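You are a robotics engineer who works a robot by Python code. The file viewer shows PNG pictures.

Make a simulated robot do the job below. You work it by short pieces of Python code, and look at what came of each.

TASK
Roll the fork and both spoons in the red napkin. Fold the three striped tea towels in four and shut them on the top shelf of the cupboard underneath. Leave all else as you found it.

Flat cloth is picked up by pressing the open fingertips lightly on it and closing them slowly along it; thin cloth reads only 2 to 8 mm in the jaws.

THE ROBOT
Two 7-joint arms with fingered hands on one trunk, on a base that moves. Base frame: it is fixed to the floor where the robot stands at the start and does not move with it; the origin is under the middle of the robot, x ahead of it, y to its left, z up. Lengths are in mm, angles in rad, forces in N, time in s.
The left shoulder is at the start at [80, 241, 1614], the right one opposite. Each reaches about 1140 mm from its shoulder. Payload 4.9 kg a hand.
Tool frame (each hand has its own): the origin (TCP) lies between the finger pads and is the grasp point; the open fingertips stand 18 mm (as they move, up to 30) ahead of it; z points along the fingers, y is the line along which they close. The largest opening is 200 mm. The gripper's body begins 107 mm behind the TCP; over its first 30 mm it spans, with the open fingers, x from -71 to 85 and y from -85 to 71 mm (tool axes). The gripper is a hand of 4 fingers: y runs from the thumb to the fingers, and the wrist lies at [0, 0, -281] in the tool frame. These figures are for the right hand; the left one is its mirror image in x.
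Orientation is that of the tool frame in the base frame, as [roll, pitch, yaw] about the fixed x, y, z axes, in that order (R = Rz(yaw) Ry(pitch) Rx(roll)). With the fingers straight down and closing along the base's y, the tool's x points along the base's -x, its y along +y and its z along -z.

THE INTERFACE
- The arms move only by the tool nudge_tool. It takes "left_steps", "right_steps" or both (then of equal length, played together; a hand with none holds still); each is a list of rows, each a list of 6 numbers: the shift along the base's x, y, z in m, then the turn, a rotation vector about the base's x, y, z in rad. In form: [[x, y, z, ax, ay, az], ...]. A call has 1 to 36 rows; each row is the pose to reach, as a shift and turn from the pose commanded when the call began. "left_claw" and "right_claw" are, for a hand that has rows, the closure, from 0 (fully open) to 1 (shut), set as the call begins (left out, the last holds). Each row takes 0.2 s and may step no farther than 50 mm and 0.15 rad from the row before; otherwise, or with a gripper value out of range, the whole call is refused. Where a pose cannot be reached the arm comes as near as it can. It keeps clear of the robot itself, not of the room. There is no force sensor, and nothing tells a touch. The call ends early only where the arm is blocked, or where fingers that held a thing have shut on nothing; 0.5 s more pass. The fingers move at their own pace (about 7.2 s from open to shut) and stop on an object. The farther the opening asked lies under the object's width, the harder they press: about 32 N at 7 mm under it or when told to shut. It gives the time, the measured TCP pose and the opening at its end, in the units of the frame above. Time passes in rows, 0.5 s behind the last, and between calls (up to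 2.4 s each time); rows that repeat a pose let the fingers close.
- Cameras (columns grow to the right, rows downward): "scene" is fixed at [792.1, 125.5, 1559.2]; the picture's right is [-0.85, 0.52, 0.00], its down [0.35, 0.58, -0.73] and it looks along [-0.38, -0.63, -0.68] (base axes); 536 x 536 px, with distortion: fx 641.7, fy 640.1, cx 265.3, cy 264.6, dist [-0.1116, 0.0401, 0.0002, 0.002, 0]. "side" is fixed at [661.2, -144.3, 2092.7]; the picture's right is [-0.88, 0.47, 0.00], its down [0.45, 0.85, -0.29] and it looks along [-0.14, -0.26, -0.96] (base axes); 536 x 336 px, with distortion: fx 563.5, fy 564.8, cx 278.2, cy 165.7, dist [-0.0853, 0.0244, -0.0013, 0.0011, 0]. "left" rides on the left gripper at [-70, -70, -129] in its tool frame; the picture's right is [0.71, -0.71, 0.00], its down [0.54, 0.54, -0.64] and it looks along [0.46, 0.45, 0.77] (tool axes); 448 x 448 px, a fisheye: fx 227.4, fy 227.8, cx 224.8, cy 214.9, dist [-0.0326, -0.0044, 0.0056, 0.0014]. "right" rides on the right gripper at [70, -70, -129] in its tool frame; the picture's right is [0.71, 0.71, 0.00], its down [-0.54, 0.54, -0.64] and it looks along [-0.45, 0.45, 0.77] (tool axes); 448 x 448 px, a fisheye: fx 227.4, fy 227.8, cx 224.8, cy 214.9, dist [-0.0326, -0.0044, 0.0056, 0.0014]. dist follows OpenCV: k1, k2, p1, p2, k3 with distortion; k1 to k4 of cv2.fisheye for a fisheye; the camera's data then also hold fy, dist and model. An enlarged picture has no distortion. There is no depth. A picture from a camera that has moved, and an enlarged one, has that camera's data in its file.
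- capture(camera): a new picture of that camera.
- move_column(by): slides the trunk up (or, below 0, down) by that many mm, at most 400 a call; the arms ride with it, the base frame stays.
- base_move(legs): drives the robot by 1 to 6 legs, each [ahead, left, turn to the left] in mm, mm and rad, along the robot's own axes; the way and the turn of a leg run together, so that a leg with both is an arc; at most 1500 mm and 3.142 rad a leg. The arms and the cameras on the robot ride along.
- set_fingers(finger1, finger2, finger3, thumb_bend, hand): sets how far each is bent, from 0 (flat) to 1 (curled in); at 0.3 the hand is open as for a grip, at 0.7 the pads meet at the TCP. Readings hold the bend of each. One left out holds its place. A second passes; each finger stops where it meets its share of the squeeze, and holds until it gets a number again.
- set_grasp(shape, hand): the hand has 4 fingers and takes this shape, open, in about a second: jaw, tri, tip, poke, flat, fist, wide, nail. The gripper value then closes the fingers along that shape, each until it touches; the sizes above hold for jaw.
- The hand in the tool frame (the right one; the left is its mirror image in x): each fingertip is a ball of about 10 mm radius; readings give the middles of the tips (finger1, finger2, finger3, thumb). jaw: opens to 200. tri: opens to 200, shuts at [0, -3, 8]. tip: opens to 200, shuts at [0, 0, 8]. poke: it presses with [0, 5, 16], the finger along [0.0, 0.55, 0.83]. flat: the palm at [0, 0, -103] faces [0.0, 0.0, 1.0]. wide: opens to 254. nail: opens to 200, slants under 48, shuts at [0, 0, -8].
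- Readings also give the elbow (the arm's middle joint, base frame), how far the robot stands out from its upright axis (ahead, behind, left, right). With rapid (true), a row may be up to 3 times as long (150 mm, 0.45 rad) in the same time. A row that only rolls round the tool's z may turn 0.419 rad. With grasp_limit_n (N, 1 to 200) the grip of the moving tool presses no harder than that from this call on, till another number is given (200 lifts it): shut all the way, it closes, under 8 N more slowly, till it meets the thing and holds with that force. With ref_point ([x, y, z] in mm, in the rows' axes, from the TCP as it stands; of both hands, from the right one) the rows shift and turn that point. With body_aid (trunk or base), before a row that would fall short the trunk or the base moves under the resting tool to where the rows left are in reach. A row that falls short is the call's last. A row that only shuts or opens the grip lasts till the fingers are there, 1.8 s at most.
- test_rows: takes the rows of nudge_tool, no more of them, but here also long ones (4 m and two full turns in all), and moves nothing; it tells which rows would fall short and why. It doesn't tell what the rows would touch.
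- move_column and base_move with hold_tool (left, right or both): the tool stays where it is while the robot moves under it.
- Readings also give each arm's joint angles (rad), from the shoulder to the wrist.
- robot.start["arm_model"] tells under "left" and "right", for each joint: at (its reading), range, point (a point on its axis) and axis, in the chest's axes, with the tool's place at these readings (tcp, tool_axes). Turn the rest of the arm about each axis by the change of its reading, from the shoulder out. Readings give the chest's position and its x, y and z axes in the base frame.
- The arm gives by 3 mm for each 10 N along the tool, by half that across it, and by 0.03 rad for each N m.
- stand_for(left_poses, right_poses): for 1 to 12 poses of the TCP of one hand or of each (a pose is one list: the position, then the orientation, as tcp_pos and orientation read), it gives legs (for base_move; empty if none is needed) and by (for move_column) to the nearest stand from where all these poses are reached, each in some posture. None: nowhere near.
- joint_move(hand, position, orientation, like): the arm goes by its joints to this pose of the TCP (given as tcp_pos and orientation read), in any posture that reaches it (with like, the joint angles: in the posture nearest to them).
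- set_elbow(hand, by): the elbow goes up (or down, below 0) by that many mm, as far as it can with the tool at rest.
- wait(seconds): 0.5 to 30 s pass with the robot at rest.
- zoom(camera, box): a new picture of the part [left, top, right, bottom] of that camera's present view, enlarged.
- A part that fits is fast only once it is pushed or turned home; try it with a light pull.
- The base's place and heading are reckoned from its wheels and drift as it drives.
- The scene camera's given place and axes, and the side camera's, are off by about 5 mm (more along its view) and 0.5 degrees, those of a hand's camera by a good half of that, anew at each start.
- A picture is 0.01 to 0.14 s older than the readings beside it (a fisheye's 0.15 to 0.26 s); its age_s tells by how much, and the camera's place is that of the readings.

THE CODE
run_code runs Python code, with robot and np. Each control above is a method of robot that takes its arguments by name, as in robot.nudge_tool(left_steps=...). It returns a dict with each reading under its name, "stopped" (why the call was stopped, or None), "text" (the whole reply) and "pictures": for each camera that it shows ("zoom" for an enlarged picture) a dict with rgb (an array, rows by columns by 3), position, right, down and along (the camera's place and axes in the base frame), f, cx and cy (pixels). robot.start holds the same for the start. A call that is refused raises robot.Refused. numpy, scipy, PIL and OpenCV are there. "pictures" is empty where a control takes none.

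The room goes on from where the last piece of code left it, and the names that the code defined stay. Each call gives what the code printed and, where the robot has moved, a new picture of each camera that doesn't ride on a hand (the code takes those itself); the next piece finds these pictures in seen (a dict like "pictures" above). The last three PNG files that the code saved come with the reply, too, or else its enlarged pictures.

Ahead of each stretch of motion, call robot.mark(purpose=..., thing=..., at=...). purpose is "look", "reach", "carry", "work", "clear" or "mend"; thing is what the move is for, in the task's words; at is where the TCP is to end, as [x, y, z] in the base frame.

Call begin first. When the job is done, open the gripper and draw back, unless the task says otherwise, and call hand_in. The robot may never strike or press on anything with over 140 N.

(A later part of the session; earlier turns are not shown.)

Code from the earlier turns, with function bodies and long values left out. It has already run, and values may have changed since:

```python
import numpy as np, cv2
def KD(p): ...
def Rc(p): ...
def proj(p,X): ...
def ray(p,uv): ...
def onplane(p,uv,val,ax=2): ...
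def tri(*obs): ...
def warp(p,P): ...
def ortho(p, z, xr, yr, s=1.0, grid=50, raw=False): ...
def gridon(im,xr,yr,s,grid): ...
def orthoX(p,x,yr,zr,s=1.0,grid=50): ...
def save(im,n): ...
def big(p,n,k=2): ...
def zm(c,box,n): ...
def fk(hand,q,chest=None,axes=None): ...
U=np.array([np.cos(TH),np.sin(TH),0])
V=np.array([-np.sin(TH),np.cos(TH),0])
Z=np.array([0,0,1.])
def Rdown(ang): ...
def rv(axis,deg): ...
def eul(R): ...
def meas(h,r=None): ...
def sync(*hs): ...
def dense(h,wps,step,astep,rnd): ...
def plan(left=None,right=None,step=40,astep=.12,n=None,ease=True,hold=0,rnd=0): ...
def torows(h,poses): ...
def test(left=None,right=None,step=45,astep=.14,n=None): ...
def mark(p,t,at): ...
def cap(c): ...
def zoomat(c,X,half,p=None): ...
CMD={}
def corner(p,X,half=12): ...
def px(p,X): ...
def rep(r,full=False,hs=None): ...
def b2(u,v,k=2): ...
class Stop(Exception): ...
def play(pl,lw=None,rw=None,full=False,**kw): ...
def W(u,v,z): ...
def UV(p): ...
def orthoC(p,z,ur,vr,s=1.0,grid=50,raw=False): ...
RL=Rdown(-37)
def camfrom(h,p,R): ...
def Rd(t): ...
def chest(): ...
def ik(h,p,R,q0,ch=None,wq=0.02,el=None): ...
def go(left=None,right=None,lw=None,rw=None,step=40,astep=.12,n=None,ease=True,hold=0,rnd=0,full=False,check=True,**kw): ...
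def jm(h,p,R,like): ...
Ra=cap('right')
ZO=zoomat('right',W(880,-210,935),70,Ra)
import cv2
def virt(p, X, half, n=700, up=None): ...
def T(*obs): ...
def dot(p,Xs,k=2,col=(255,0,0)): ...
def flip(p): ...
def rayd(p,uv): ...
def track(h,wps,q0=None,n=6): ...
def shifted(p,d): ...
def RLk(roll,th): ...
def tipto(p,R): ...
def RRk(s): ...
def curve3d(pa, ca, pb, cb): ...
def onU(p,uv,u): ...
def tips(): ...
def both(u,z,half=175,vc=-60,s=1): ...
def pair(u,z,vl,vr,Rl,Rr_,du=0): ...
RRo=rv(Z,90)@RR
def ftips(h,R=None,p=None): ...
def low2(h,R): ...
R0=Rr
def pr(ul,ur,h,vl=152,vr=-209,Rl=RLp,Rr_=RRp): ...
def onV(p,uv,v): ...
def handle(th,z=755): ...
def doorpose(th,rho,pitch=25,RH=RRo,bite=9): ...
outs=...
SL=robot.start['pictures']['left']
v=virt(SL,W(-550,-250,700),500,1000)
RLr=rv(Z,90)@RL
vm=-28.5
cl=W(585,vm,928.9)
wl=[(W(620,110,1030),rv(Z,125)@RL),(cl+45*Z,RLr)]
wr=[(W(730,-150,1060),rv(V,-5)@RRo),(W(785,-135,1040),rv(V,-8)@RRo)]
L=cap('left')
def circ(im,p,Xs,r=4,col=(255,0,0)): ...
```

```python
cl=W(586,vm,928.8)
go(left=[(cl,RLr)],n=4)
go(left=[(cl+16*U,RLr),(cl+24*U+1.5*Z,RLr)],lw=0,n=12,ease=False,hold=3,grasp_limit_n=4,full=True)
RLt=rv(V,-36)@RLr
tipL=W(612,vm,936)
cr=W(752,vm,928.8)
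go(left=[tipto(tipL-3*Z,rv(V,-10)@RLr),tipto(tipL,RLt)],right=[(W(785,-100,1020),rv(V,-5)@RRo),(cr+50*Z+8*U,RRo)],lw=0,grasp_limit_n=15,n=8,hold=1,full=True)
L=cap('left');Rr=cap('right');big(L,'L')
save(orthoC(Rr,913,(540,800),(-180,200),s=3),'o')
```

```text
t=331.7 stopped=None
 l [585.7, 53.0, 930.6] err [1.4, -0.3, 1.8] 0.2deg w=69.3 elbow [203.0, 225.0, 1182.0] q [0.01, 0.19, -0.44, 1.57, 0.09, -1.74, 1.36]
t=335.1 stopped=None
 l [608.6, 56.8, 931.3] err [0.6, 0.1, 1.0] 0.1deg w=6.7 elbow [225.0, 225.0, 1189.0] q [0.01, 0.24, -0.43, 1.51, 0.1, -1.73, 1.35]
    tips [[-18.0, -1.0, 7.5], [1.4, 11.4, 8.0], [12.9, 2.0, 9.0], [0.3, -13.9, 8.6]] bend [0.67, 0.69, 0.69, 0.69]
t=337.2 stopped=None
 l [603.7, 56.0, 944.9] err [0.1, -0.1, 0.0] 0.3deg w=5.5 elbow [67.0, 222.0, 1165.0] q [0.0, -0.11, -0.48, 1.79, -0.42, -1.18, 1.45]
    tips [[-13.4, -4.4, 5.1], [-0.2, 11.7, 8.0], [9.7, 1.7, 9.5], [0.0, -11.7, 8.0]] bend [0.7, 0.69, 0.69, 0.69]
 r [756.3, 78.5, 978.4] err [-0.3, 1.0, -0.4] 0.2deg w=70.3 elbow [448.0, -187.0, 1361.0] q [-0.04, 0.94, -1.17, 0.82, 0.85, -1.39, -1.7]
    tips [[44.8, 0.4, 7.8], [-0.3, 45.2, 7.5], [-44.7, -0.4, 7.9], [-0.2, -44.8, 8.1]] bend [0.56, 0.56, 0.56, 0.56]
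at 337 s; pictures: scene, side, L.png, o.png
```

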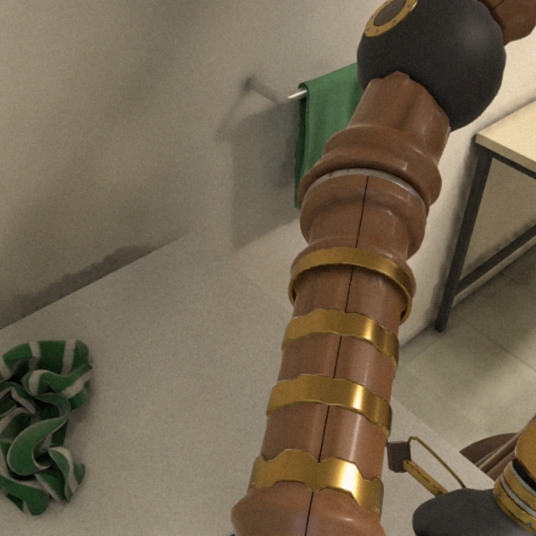

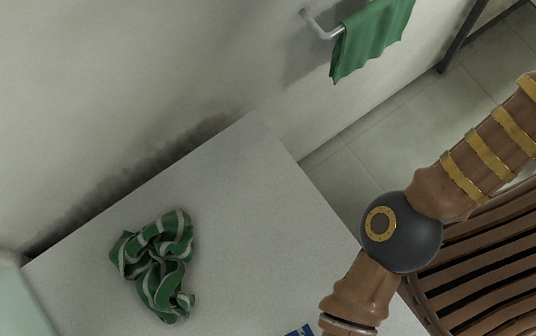

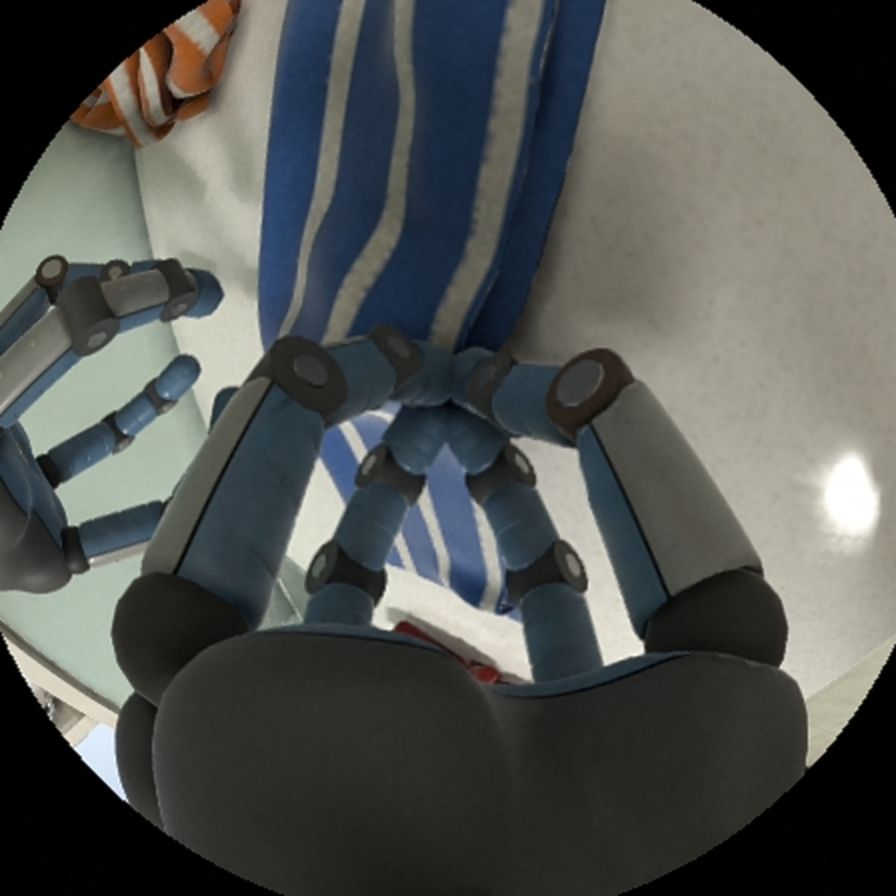

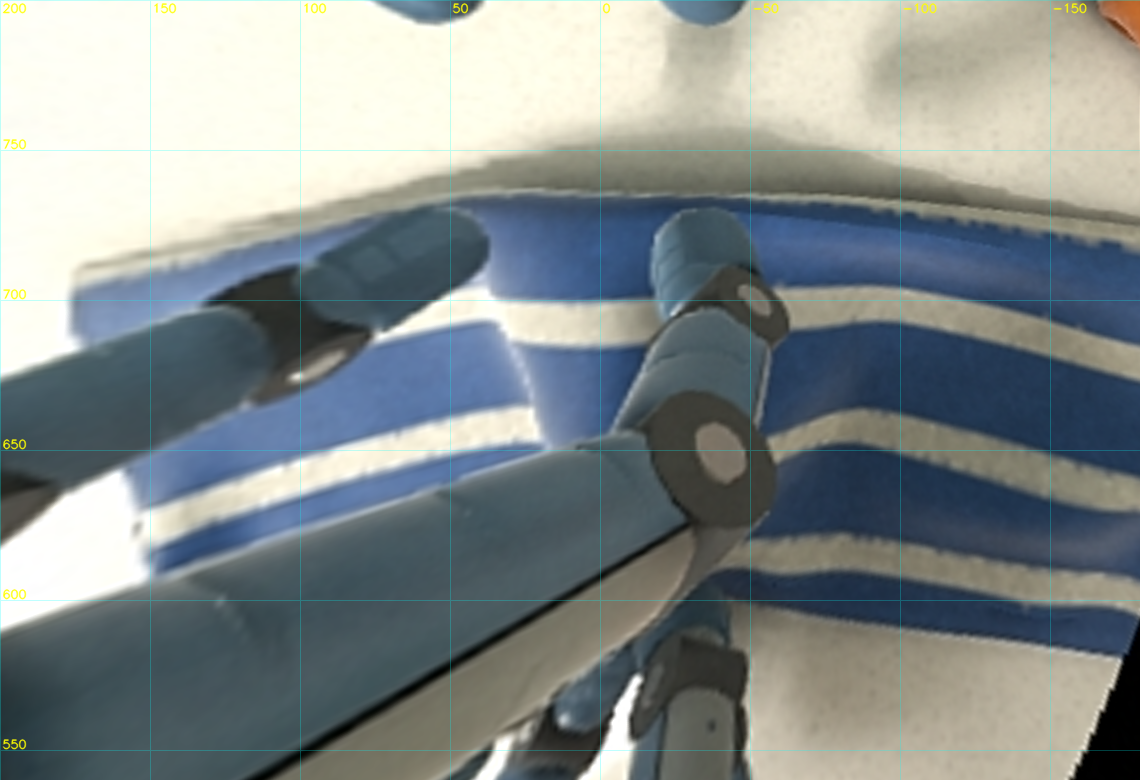

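```python
cr=W(749,vm,928.8)
go(right=[(cr+15*Z,RRo),(cr,RRo)],n=5)
go(right=[(cr-16*U,RRo),(cr-24*U+1.5*Z,RRo)],rw=0,n=12,ease=False,hold=3,grasp_limit_n=4,full=True)
def form(c,yaw,pitch,roll,half=57,spl=18):
    # two-hand formation: yaw 0 = left hand near / right far, yaw -90 = left hand on the left
    F=rv(V,pitch)@rv(Z,yaw)@rv(V,roll)
    Y=rv(Z,yaw)
    return tipto(c-half*(Y@U),F@rv(V,-spl)@RLr),tipto(c+half*(Y@U),F@rv(V,spl)@RRo)
vs=-350
path=[form(W(668,vm,1010),0,-3,-17),form(W(660,-50,1130),-15,-12,-12),form(W(625,-190,1185),-55,-22,-5),form(W(590,vs,1165),-90,-28,0)]
lay=[form(W(560,vs,1118),-90,-28,0),form(W(470,vs,1040),-90,-28,0),form(W(400,vs,975),-90,-30,0),form(W(365,vs,935),-90,-32,0)]
wl=[p[0] for p in path+lay];wr=[p[1] for p in path+lay]
track('left',wl);track('right',wr);test(left=wl,right=wr,n=36)
```

```text
t=338.6 stopped=None
 r [745.8, 76.8, 929.8] err [0.1, 0.8, 1.0] 0.1deg w=70.3 elbow [437.0, -169.0, 1350.0] q [-0.09, 0.91, -1.16, 0.7, 0.84, -1.3, -1.74]
t=342.1 stopped=None
 r [721.2, 73.3, 930.7] err [-0.7, 0.6, 0.4] 0.2deg w=4.0 elbow [428.0, -201.0, 1333.0] q [-0.0, 0.86, -1.22, 0.87, 0.82, -1.34, -1.66]
    tips [[15.1, -0.5, 8.3], [-0.4, 14.7, 7.6], [-7.3, 2.2, 8.6], [-0.5, -10.8, 7.7]] bend [0.68, 0.68, 0.7, 0.7]
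left [ 604.  -28. 1019.] [-0.01 -0.1  -0.49  1.94 -0.44 -1.31  1.41] 0.0 0.0 [  72.  226. 1165.]
left [ 598.  -34. 1138.] [-0.02 -0.09 -0.47  2.21 -0.32 -1.45  1.05] 0.0 0.0 [  77.  227. 1164.]
left [ 586. -140. 1194.] [-0.09  0.11 -0.53  2.19 -0.11 -1.6   0.49] 0.0 0.0 [ 163.  217. 1172.]
left [ 585. -290. 1174.] [-0.24  0.42 -0.66  1.83  0.01 -1.64  0.2 ] 0.0 0.0 [ 282.  171. 1218.]
left [ 555. -290. 1127.] [-0.24  0.33 -0.7   1.82 -0.05 -1.57  0.22] 0.0 0.0 [ 245.  179. 1200.]
left [ 465. -290. 1049.] [-0.27  0.14 -0.76  1.83 -0.21 -1.45  0.29] 0.0 0.0 [ 165.  193. 1175.]
left [ 395. -290.  984.] [-0.31  0.02 -0.81  1.78 -0.37 -1.32  0.4 ] 0.0 0.0 [ 107.  206. 1167.]
left [ 360. -290.  944.] [-0.34 -0.03 -0.84  1.7  -0.48 -1.23  0.49] 0.0 0.0 [  84.  212. 1165.]
right [ 725.  -28. 1021.] [ 0.12  0.89 -1.23  1.15  0.8  -1.52 -1.57] 0.0 0.0 [ 439. -239. 1342.]
right [ 714.  -65. 1141.] [ 0.28  0.88 -1.17  1.5   0.76 -1.73 -1.27] 0.0 0.0 [ 434. -297. 1343.]
right [ 655. -239. 1196.] [ 0.73  0.61 -1.04  1.92  0.7  -1.85 -0.94] 0.0 0.0 [ 310. -392. 1261.]
right [ 585. -410. 1174.] [ 1.14  0.3  -0.85  2.03  0.73 -1.8  -0.95] 0.0 0.0 [ 175. -366. 1195.]
right [ 555. -410. 1127.] [ 1.23  0.15 -0.86  2.04  0.65 -1.79 -1.11] 0.0 0.0 [ 143. -316. 1177.]
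right [ 465. -410. 1049.] [ 1.35 -0.16 -0.7   2.08  0.48 -1.83 -1.51] 0.0 0.0 [  99. -191. 1168.]
right [ 395. -410.  984.] [ 1.39 -0.33 -0.49  2.05  0.46 -1.77 -1.83] 0.0 0.0 [  81. -125. 1180.]
right [ 360. -410.  944.] [ 1.4  -0.38 -0.38  1.99  0.49 -1.72 -2.  ] 0.0 0.0 [  75. -104. 1185.]
every row is in reach
left fingertips at the last pose, as now bent (base frame): [[389.0, -246.0, 935.0], [408.0, -246.0, 944.0], [409.0, -232.0, 940.0], [394.0, -232.0, 931.0]]
right fingertips at the last pose, as now bent (base frame): [[405.0, -345.0, 935.0], [422.0, -342.0, 946.0], [424.0, -356.0, 939.0], [412.0, -361.0, 931.0]]
at 342 s; pictures: scene, side
```

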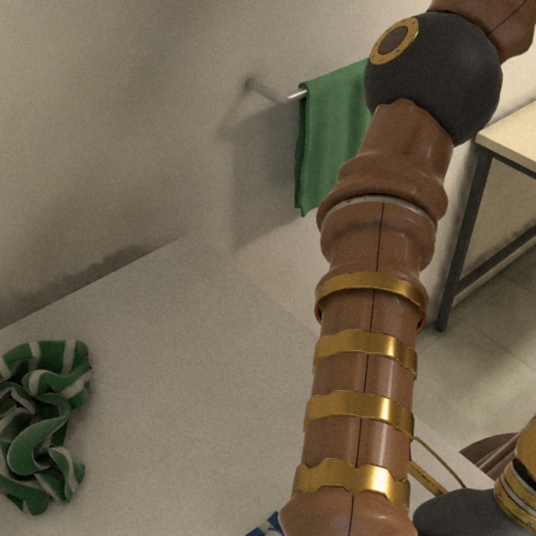

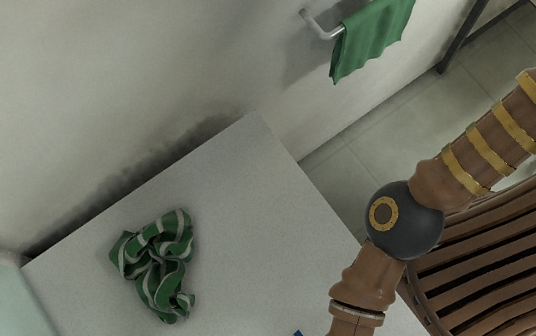

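```python
path=[form(W(668,vm,1010),0,-3,-17),form(W(662,-40,1130),-10,-12,-13),form(W(635,-180,1180),-52,-22,-5),form(W(605,vs,1160),-90,-28,0)]
mark('work','blue striped tea towel, second fold by lifting at the middle',path[-1][1][0])
go(left=[p[0] for p in path],right=[p[1] for p in path],lw=0,rw=0,grasp_limit_n=15,step=32,rnd=1,hold=2)
```

```text
t=348.0 stopped=None
 l [634.6, -203.5, 1169.2] err [0.0, -0.2, -0.0] 0.2deg w=5.7 elbow [283.0, 172.0, 1219.0] q [-0.21, 0.42, -0.66, 1.82, 0.03, -1.62, 0.19]
 r [651.5, -322.2, 1169.2] err [0.1, 0.7, -0.0] 0.2deg w=2.5 elbow [180.0, -375.0, 1197.0] q [1.12, 0.32, -0.87, 2.01, 0.72, -1.77, -0.92]
at 348 s; pictures: scene, side
```

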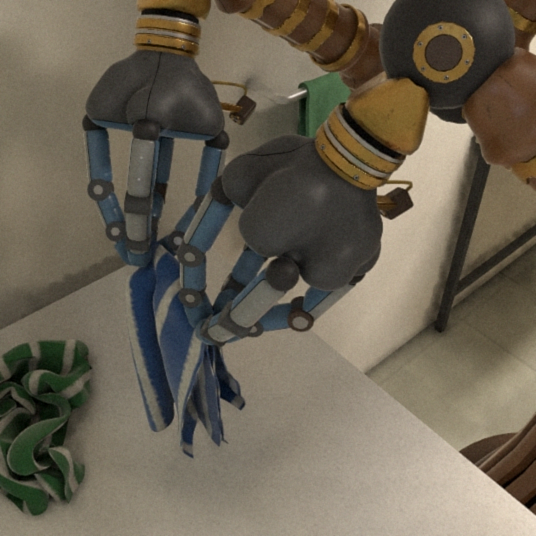

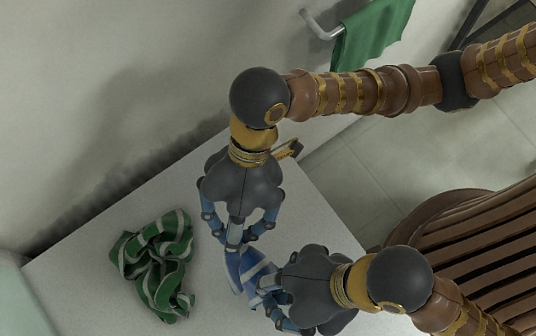

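```python
L=cap('left');Rr=cap('right');S=cap('scene');big(S,'S');big(L,'L');big(Rr,'R')
```

```text
at 349 s; pictures: S.png, L.png, R.png
```

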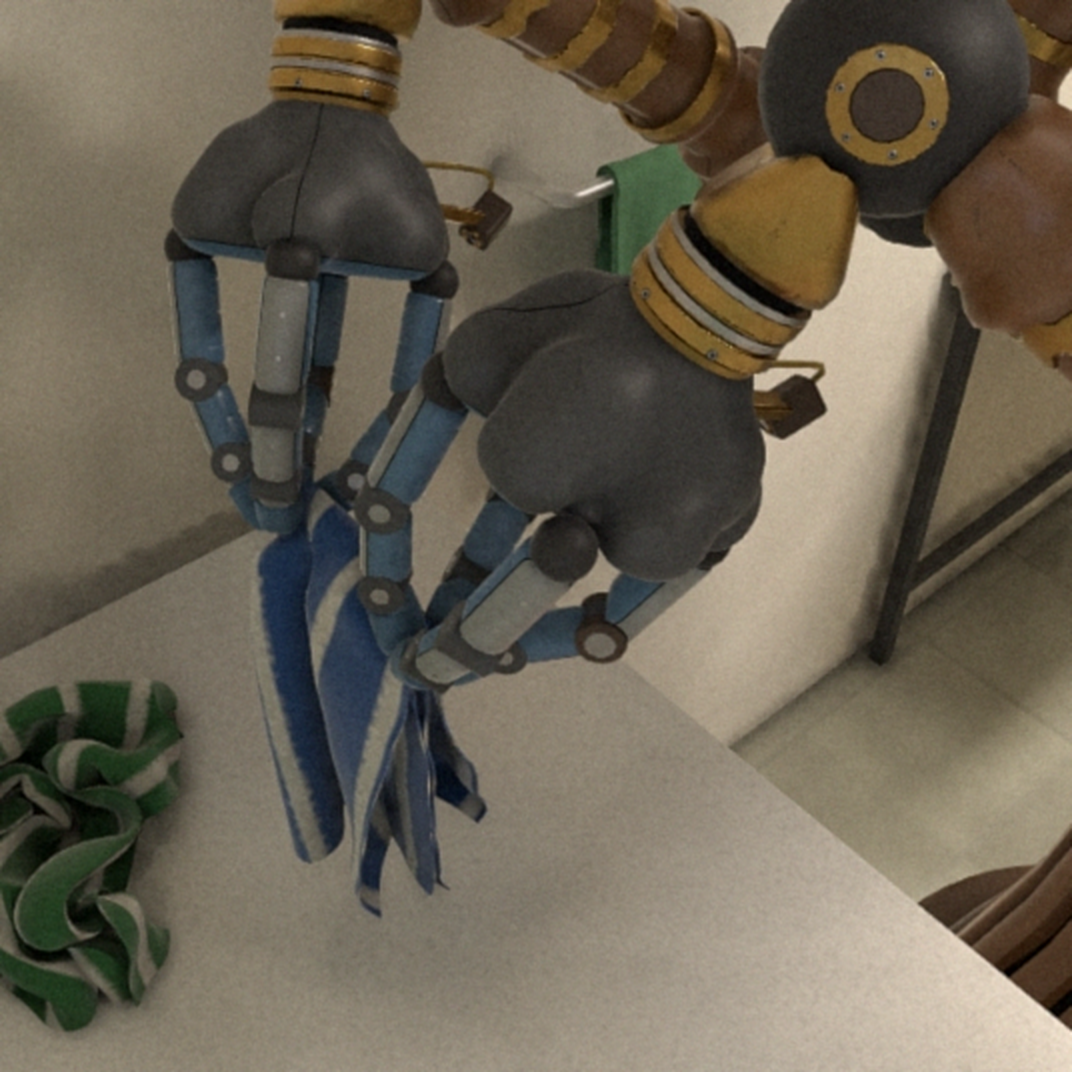

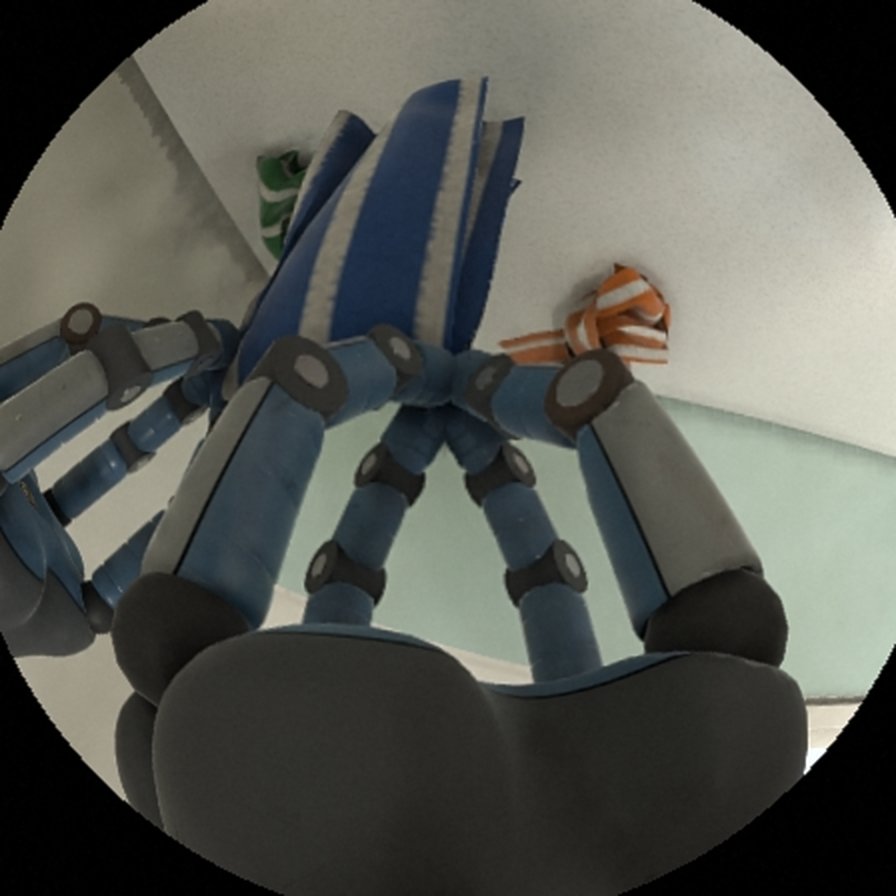

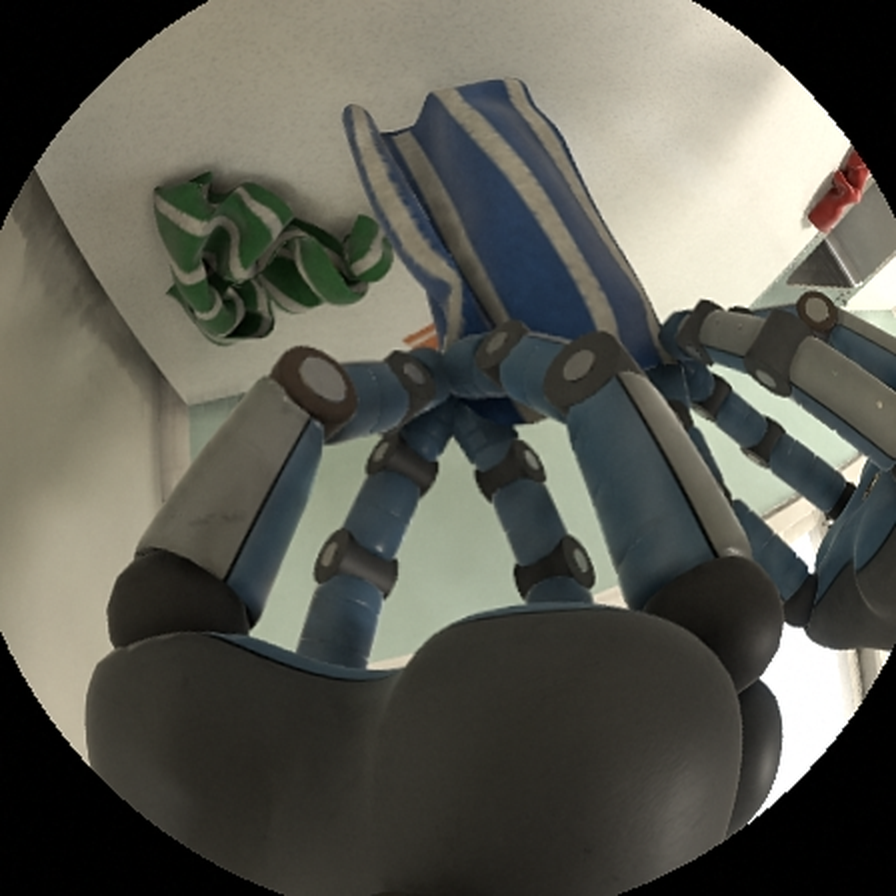

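```python
lay=[form(W(595,vs,1122),-90,-28,0,half=62),form(W(535,vs,1085),-90,-28,0,half=63),form(W(455,vs,1020),-90,-30,0,half=63),form(W(400,vs,968),-90,-32,0,half=63)]
mark('carry','blue striped tea towel, onto the front edge of the counter',W(365,vs,935))
go(left=[p[0] for p in lay],right=[p[1] for p in lay],step=25,rnd=1,hold=1,full=True)
L=cap('left');Rr=cap('right');S=cap('scene')
big(robot.zoom(camera='scene',box=[130,280,386,536])['pictures']['zoom'],'S');big(L,'L');big(Rr,'R')
```

```text
t=352.6 stopped=None
 l [430.2, -226.2, 976.7] err [0.1, -0.3, -0.2] 0.3deg w=5.7 elbow [88.0, 207.0, 1166.0] q [-0.29, -0.03, -0.8, 1.78, -0.42, -1.28, 0.38]
    tips [[-12.7, -3.8, 4.7], [-0.2, 11.7, 8.0], [10.7, 3.6, 8.9], [-0.2, -11.5, 8.2]] bend [0.7, 0.69, 0.69, 0.69]
 r [447.9, -356.6, 977.2] err [-0.7, 0.8, 0.3] 0.2deg w=2.5 elbow [86.0, -117.0, 1182.0] q [1.45, -0.36, -0.52, 2.04, 0.47, -1.76, -1.89]
    tips [[13.0, -1.3, 6.4], [-0.4, 12.4, 6.5], [-7.1, 2.8, 8.8], [-0.6, -9.0, 7.9]] bend [0.69, 0.69, 0.7, 0.7]
at 353 s; pictures: scene, side, S.png, L.png, R.png
```

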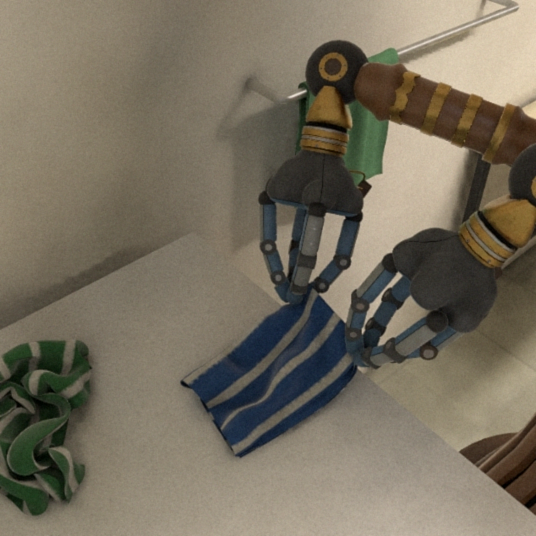

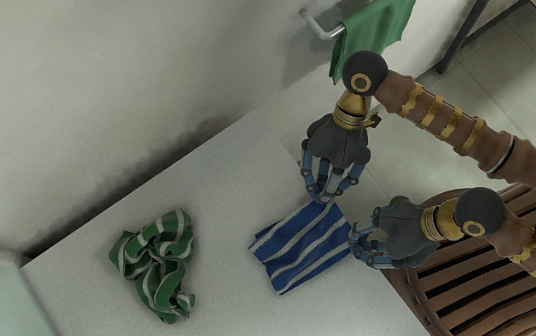

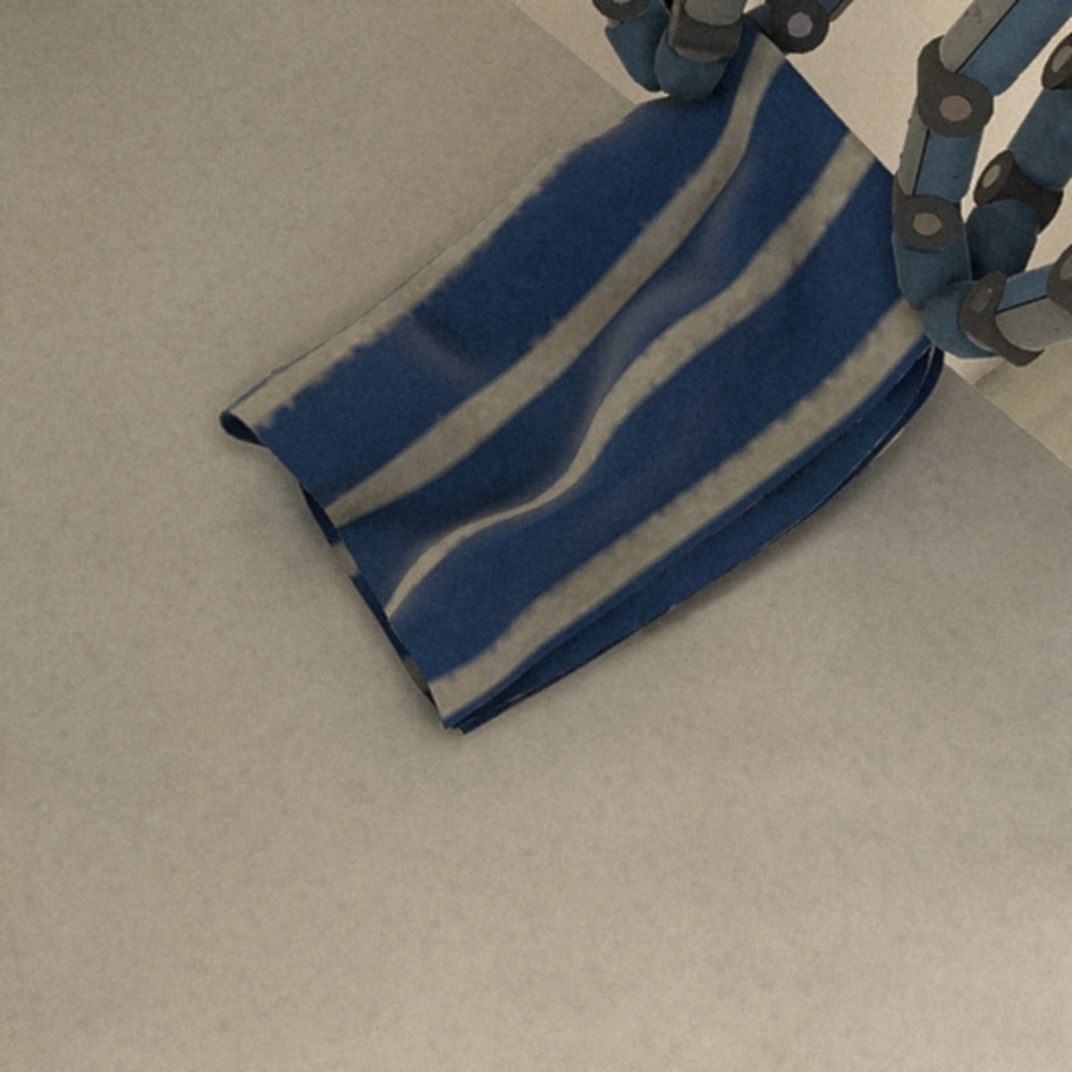

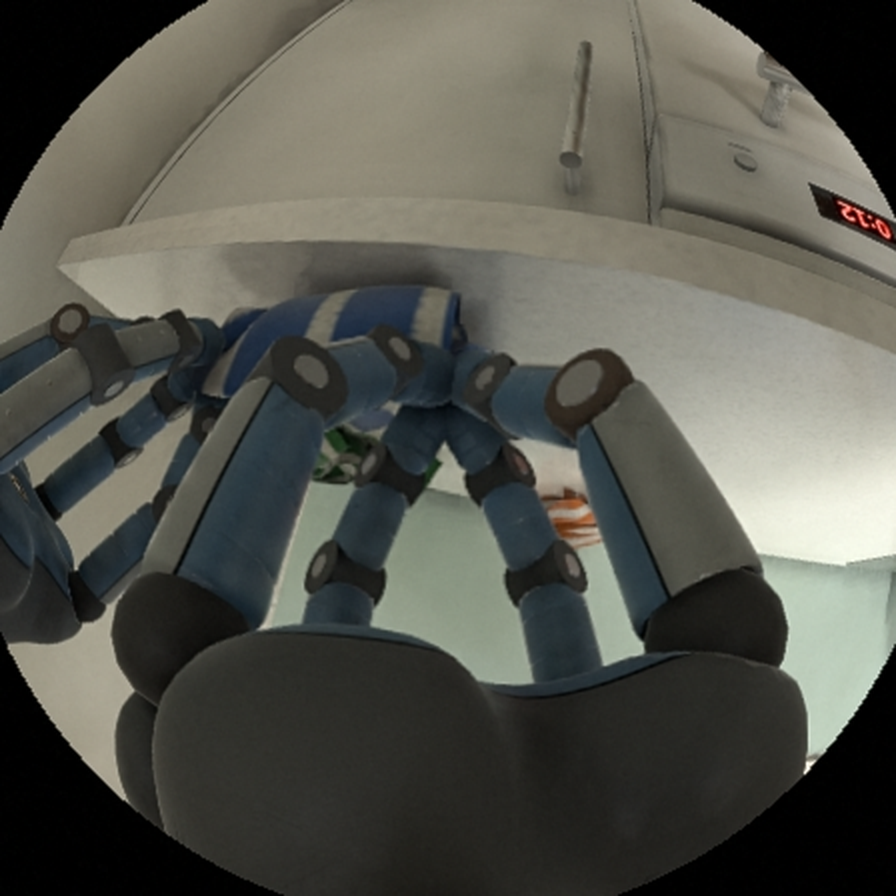

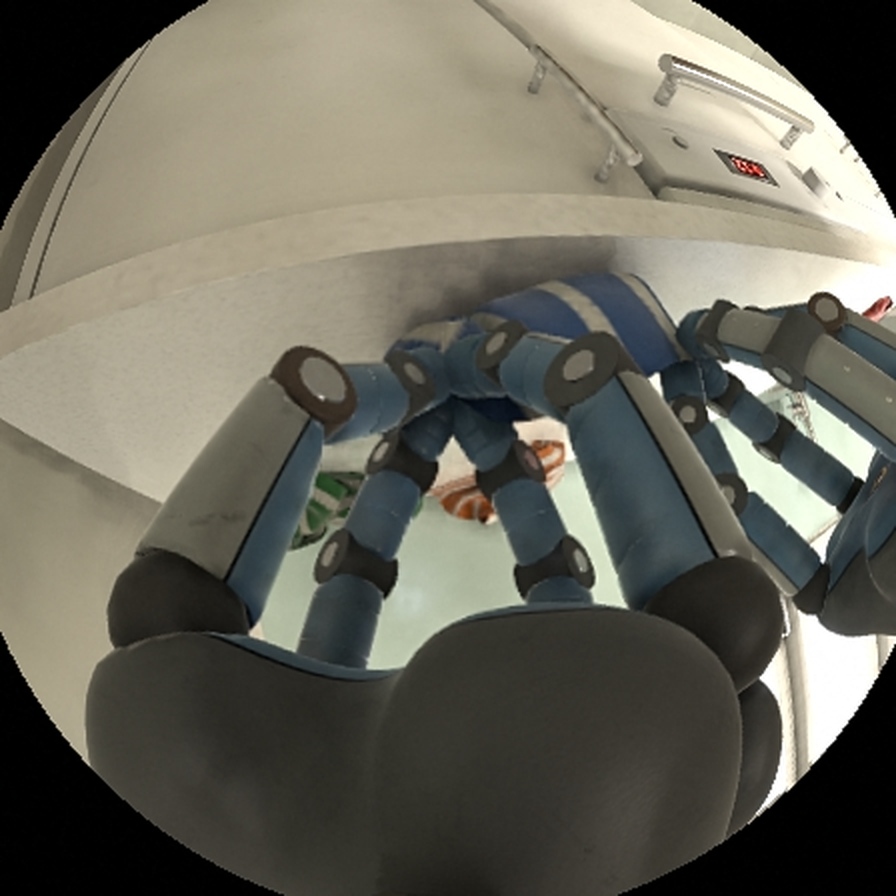

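```python
Ld,Rd=L,Rr
zs=robot.zoom(camera='scene',box=[130,280,386,536])['pictures']['zoom']
print([UV(onplane(zs,b2(*p),918)).round(0) for p in ((222,420),(445,728),(465,735))])
for nm,a,b in (('top',(571,160),(634,158)),('bot',(585,45),(536,48)),('foot',(572,188),(603,175))):
    r=T((Ld,a),(Rd,b));print(nm,UV(r[0]).round(1),r[1])
print('hinge gap',[UV(onU(Rd,p,423)).round(0) for p in ((30,297),(60,205),(140,50))],[UV(onU(Ld,p,423)).round(0) for p in ((131,222),(200,122),(345,5))])
print('free edge',[UV(onU(Ld,p,423)).round(0) for p in ((648,215),(640,60))])
print('counter edge',[UV(onplane(Ld,b2(*p),911)).round(0) for p in ((400,240),(600,262),(200,245))])
p=form(W(366,vs,936),-90,-36,0,half=63)
go(left=[p[0]],right=[p[1]],step=18,hold=1)
big(robot.zoom(camera='scene',box=[150,260,406,516])['pictures']['zoom'],'S')
```

```text
[array([ 579., -421.,  918.]), array([ 590., -297.,  918.]), array([ 587., -292.,  918.])]
top [ 384.2 -257.6  837.9] [1.4, 1.4]
bot [ 381.4 -258.9  675.2] [0.7, 0.7]
foot [ 416.9 -257.6  820.9] [2.0, 2.0]
hinge gap [array([ 423., -645.,  835.]), array([ 423., -645.,  748.]), array([ 423., -650.,  434.])] [array([ 423., -643.,  838.]), array([ 423., -669.,  677.]), array([ 423., -643.,  320.])]
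free edge [array([ 423., -213.,  829.]), array([ 423., -210.,  590.])]
counter edge [array([ 380., -321.,  911.]), array([ 379., -239.,  911.]), array([ 383., -446.,  911.])]
t=354.6 stopped=None
 l [395.8, -230.6, 944.5] err [-0.0, 0.2, 0.0] 0.3deg w=5.7 elbow [66.0, 217.0, 1165.0] q [-0.45, -0.08, -0.73, 1.72, -0.56, -1.19, 0.5]
 r [413.7, -361.5, 944.7] err [-0.6, 0.8, 0.2] 0.4deg w=2.5 elbow [80.0, -99.0, 1188.0] q [1.46, -0.4, -0.39, 1.99, 0.53, -1.72, -2.07]
at 355 s; pictures: scene, side, S.png
```

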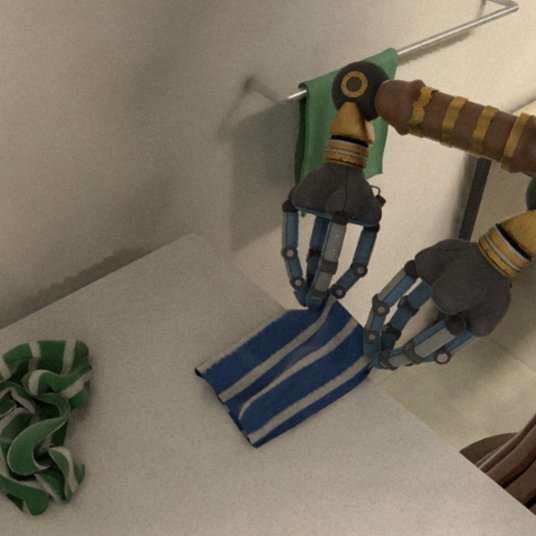

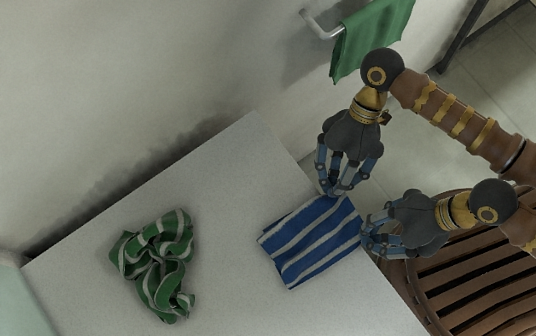

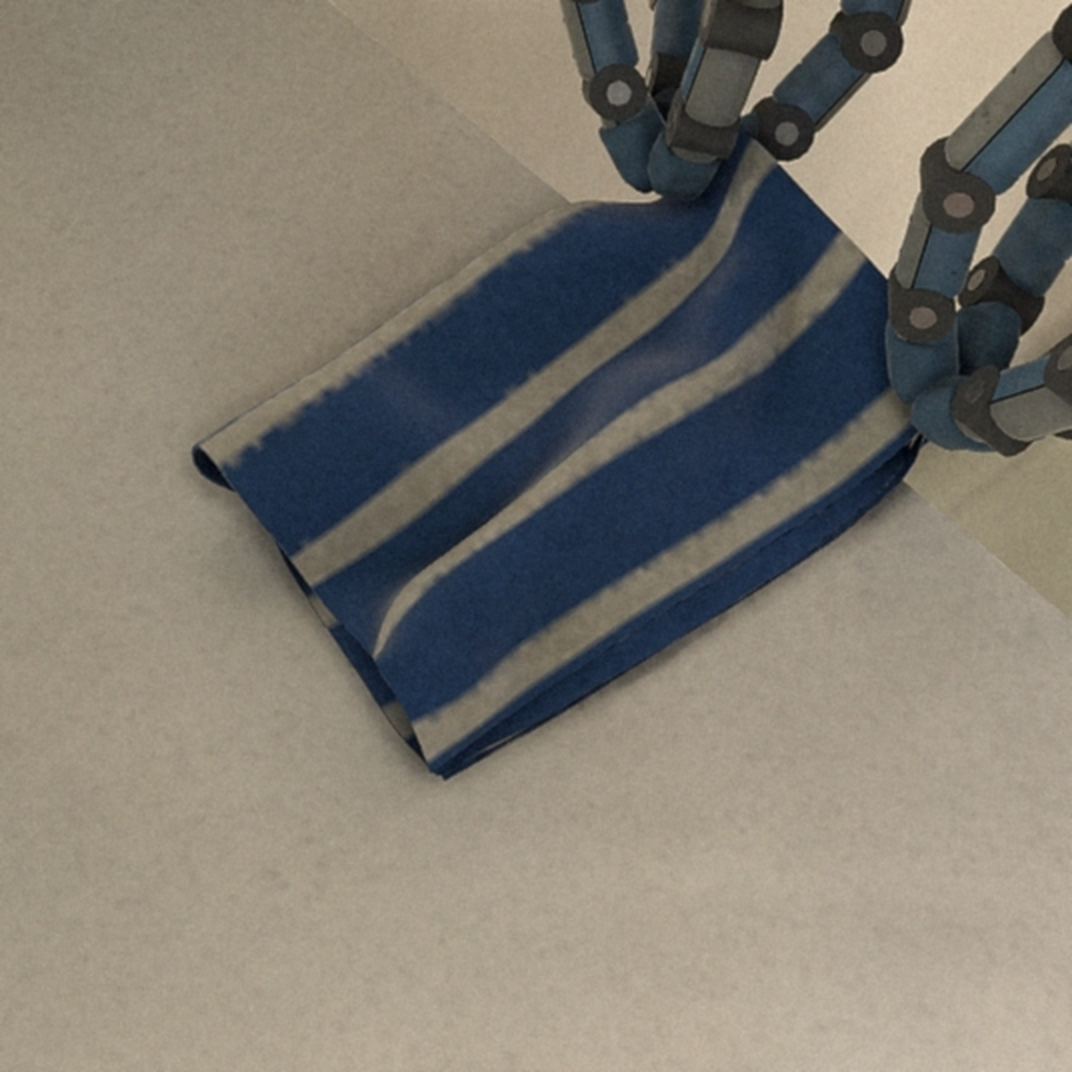

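```python
mark('clear','blue striped tea towel, let go',W(345,vs,1000))
p=form(W(364,vs,934),-90,-36,0,half=63)
go(left=[p[0]],right=[p[1]],lw=48,rw=48,n=4,grasp_limit_n=30,check=False)
p1=form(W(338,vs,945),-90,-36,0,half=66);p2=form(W(345,vs,1010),-90,-33,0,half=80)
go(left=[p1[0],p2[0]],right=[p1[1],p2[1]],step=25,rnd=1)
big(robot.zoom(camera='scene',box=[150,260,406,516])['pictures']['zoom'],'S')
big(ZO,'ZO')
save(np.hstack([virt(R0,W(880,-220,940),160,700)['rgb'],virt(Ra,W(880,-220,940),160,700)['rgb']]),'v')
```

```text
t=356.2 stopped=None
 l [393.4, -231.1, 942.7] err [-0.4, -0.1, 0.2] 0.3deg w=48.7 elbow [66.0, 217.0, 1165.0] q [-0.45, -0.08, -0.73, 1.71, -0.56, -1.19, 0.5]
 r [411.9, -361.6, 942.7] err [-0.4, 0.9, 0.2] 0.4deg w=49.1 elbow [80.0, -99.0, 1188.0] q [1.46, -0.41, -0.38, 1.98, 0.53, -1.71, -2.08]
Traceback (most recent call last):
  File "code148", line 5, in <module>
    go(left=[p1[0],p2[0]],right=[p1[1],p2[1]],step=25,rnd=1)
    ~~^^^^^^^^^^^^^^^^^^^^^^^^^^^^^^^^^^^^^^^^^^^^^^^^^^^^^^
  File "code85", line 22, in go
    if 'every row is in reach' not in t: raise Stop('not moved: '+t.split('\n')[0][:400])
                                         ^^^^^^^^^^^^^^^^^^^^^^^^^^^^^^^^^^^^^^^^^^^^^^^^
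Stop: not moved: left hand would fall short: row 1, 2, 3 (row 1: the arm would meet the other arm; short by 13.0 mm and 0.0 rad; another posture of the arm reaches the last pose; with body_aid the robot looks for a place from which the rows are in reach)
at 356 s; pictures: scene, side
```

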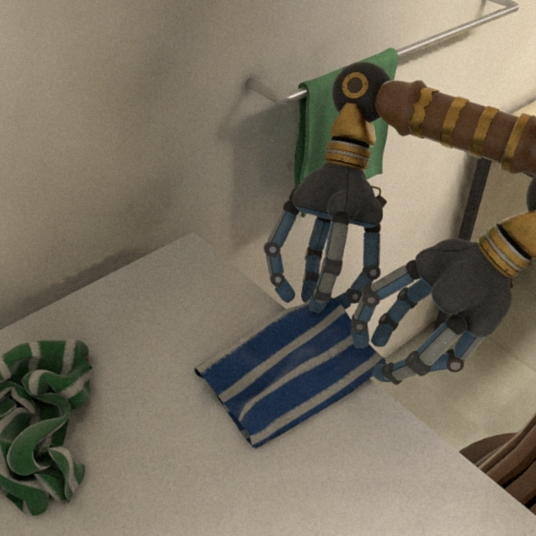

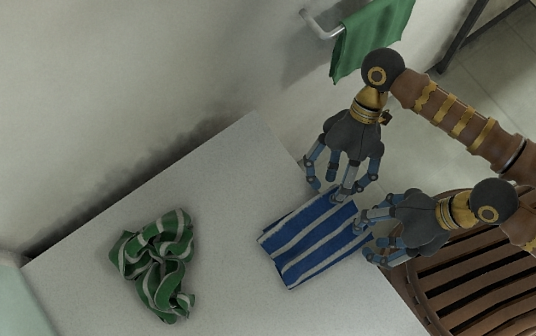

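```python
big(robot.zoom(camera='side',box=[240,160,420,300])['pictures']['zoom'],'Sd')
big(cap('left'),'L');big(cap('right'),'R')
pl0,Rl0=CMD['left'];pr0,Rr0=CMD['right']
test(left=[(pl0+W(-4,22,22),Rl0),(pl0+W(10,50,80),Rl0)],right=[(pr0+W(-6,-20,22),Rr0),(pr0+W(10,-25,80),Rr0)])
```

```text
every row is in reach
left fingertips at the last pose, as now bent (base frame): [[381.0, -208.0, 1008.0], [420.0, -203.0, 1036.0], [422.0, -156.0, 1024.0], [383.0, -162.0, 996.0]]
right fingertips at the last pose, as now bent (base frame): [[403.0, -363.0, 1008.0], [441.0, -358.0, 1036.0], [456.0, -402.0, 1024.0], [418.0, -407.0, 996.0]]
at 356 s; pictures: scene, side, Sd.png, L.png, R.png
```

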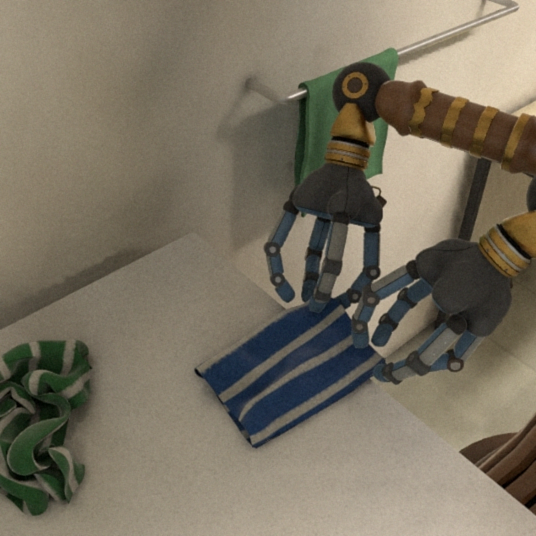

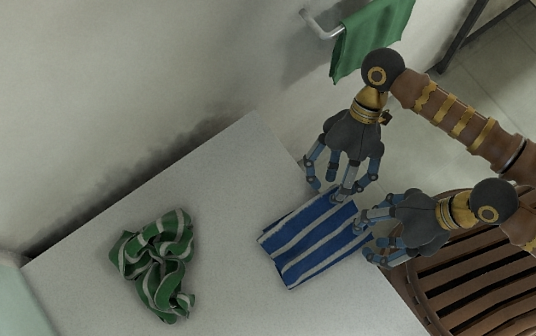

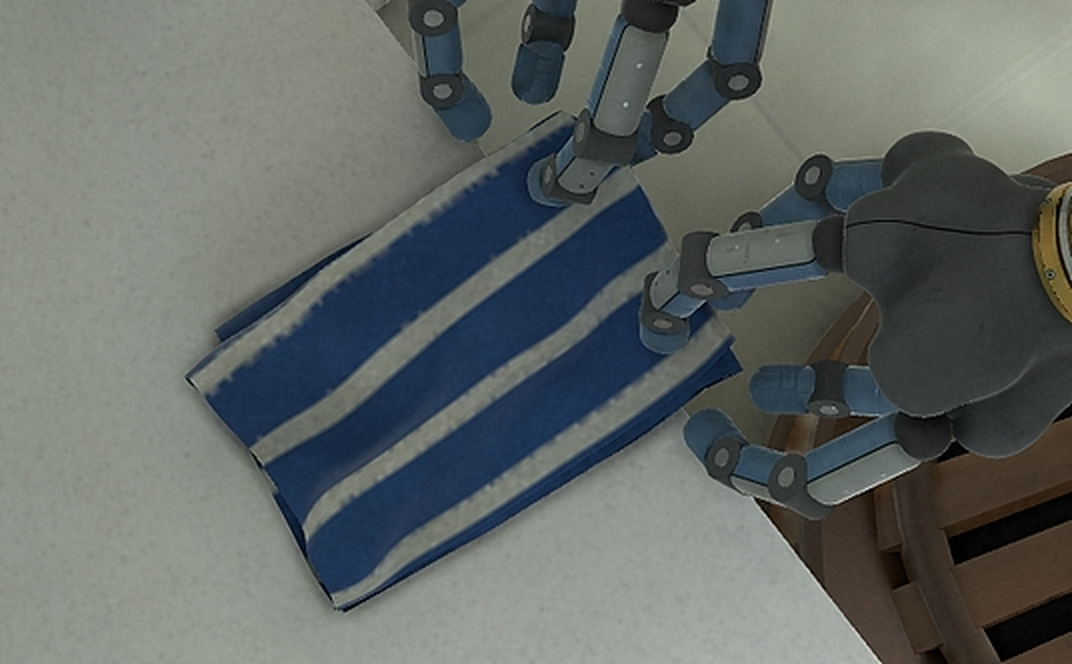

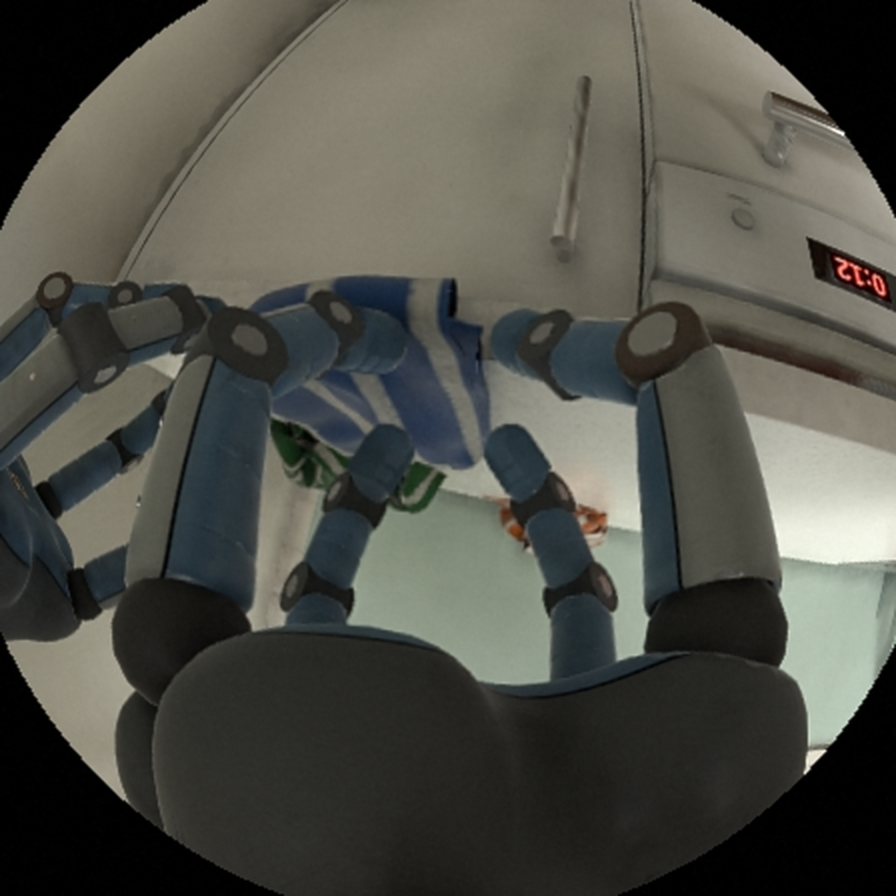

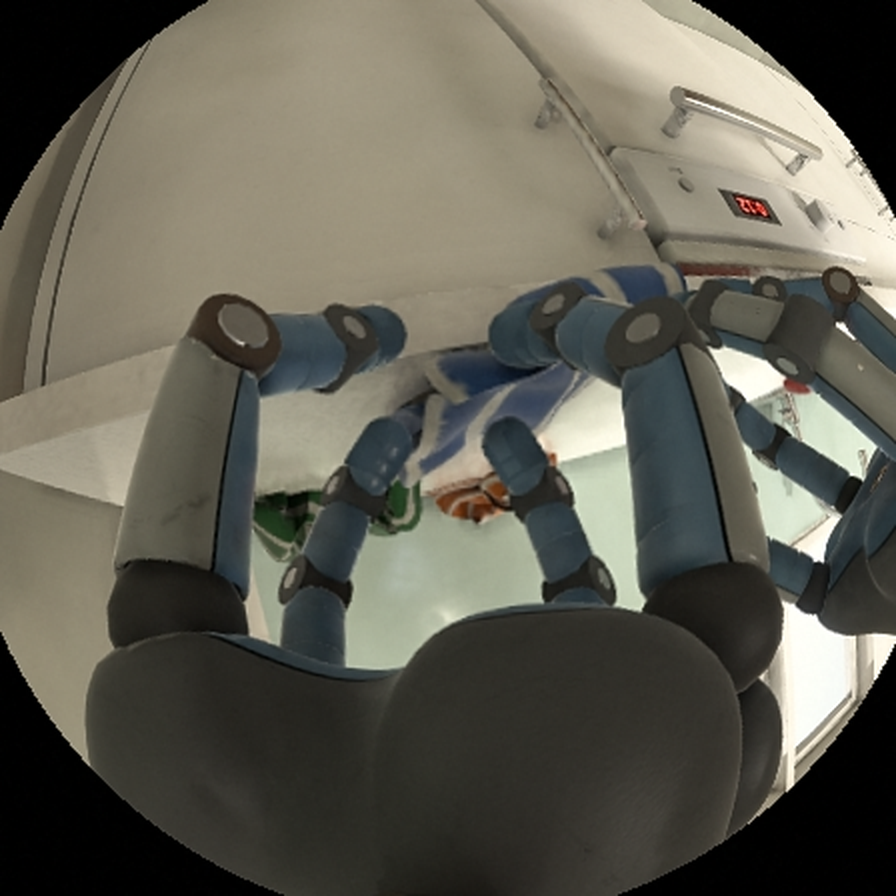

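```python
go(left=[(pl0+W(-4,24,16),Rl0),(pl0+W(0,45,40),Rl0),(pl0+W(20,90,90),Rl0)],right=[(pr0+W(-18,-14,2),Rr0),(pr0+W(-22,-24,35),Rr0),(pr0+W(10,-25,90),Rr0)],step=25,rnd=1)
big(robot.zoom(camera='scene',box=[150,260,406,516])['pictures']['zoom'],'S')
big(ZO,'ZO')
save(np.hstack([virt(R0,W(880,-220,940),160,700)['rgb'],virt(Ra,W(880,-220,940),160,700)['rgb']]),'v')
```

```text
t=358.8 stopped=None
 l [401.6, -139.4, 1032.0] err [0.5, -0.3, -0.5] 0.3deg w=48.7 elbow [-2.0, 259.0, 1172.0] q [-0.46, -0.26, -0.53, 2.09, -0.5, -1.27, 0.2]
 r [425.8, -386.7, 1032.4] err [0.1, -0.8, -0.1] 0.2deg w=49.1 elbow [87.0, -133.0, 1178.0] q [1.47, -0.32, -0.44, 2.14, 0.58, -1.88, -1.9]
at 359 s; pictures: scene, side, S.png, ZO.png, v.png
```

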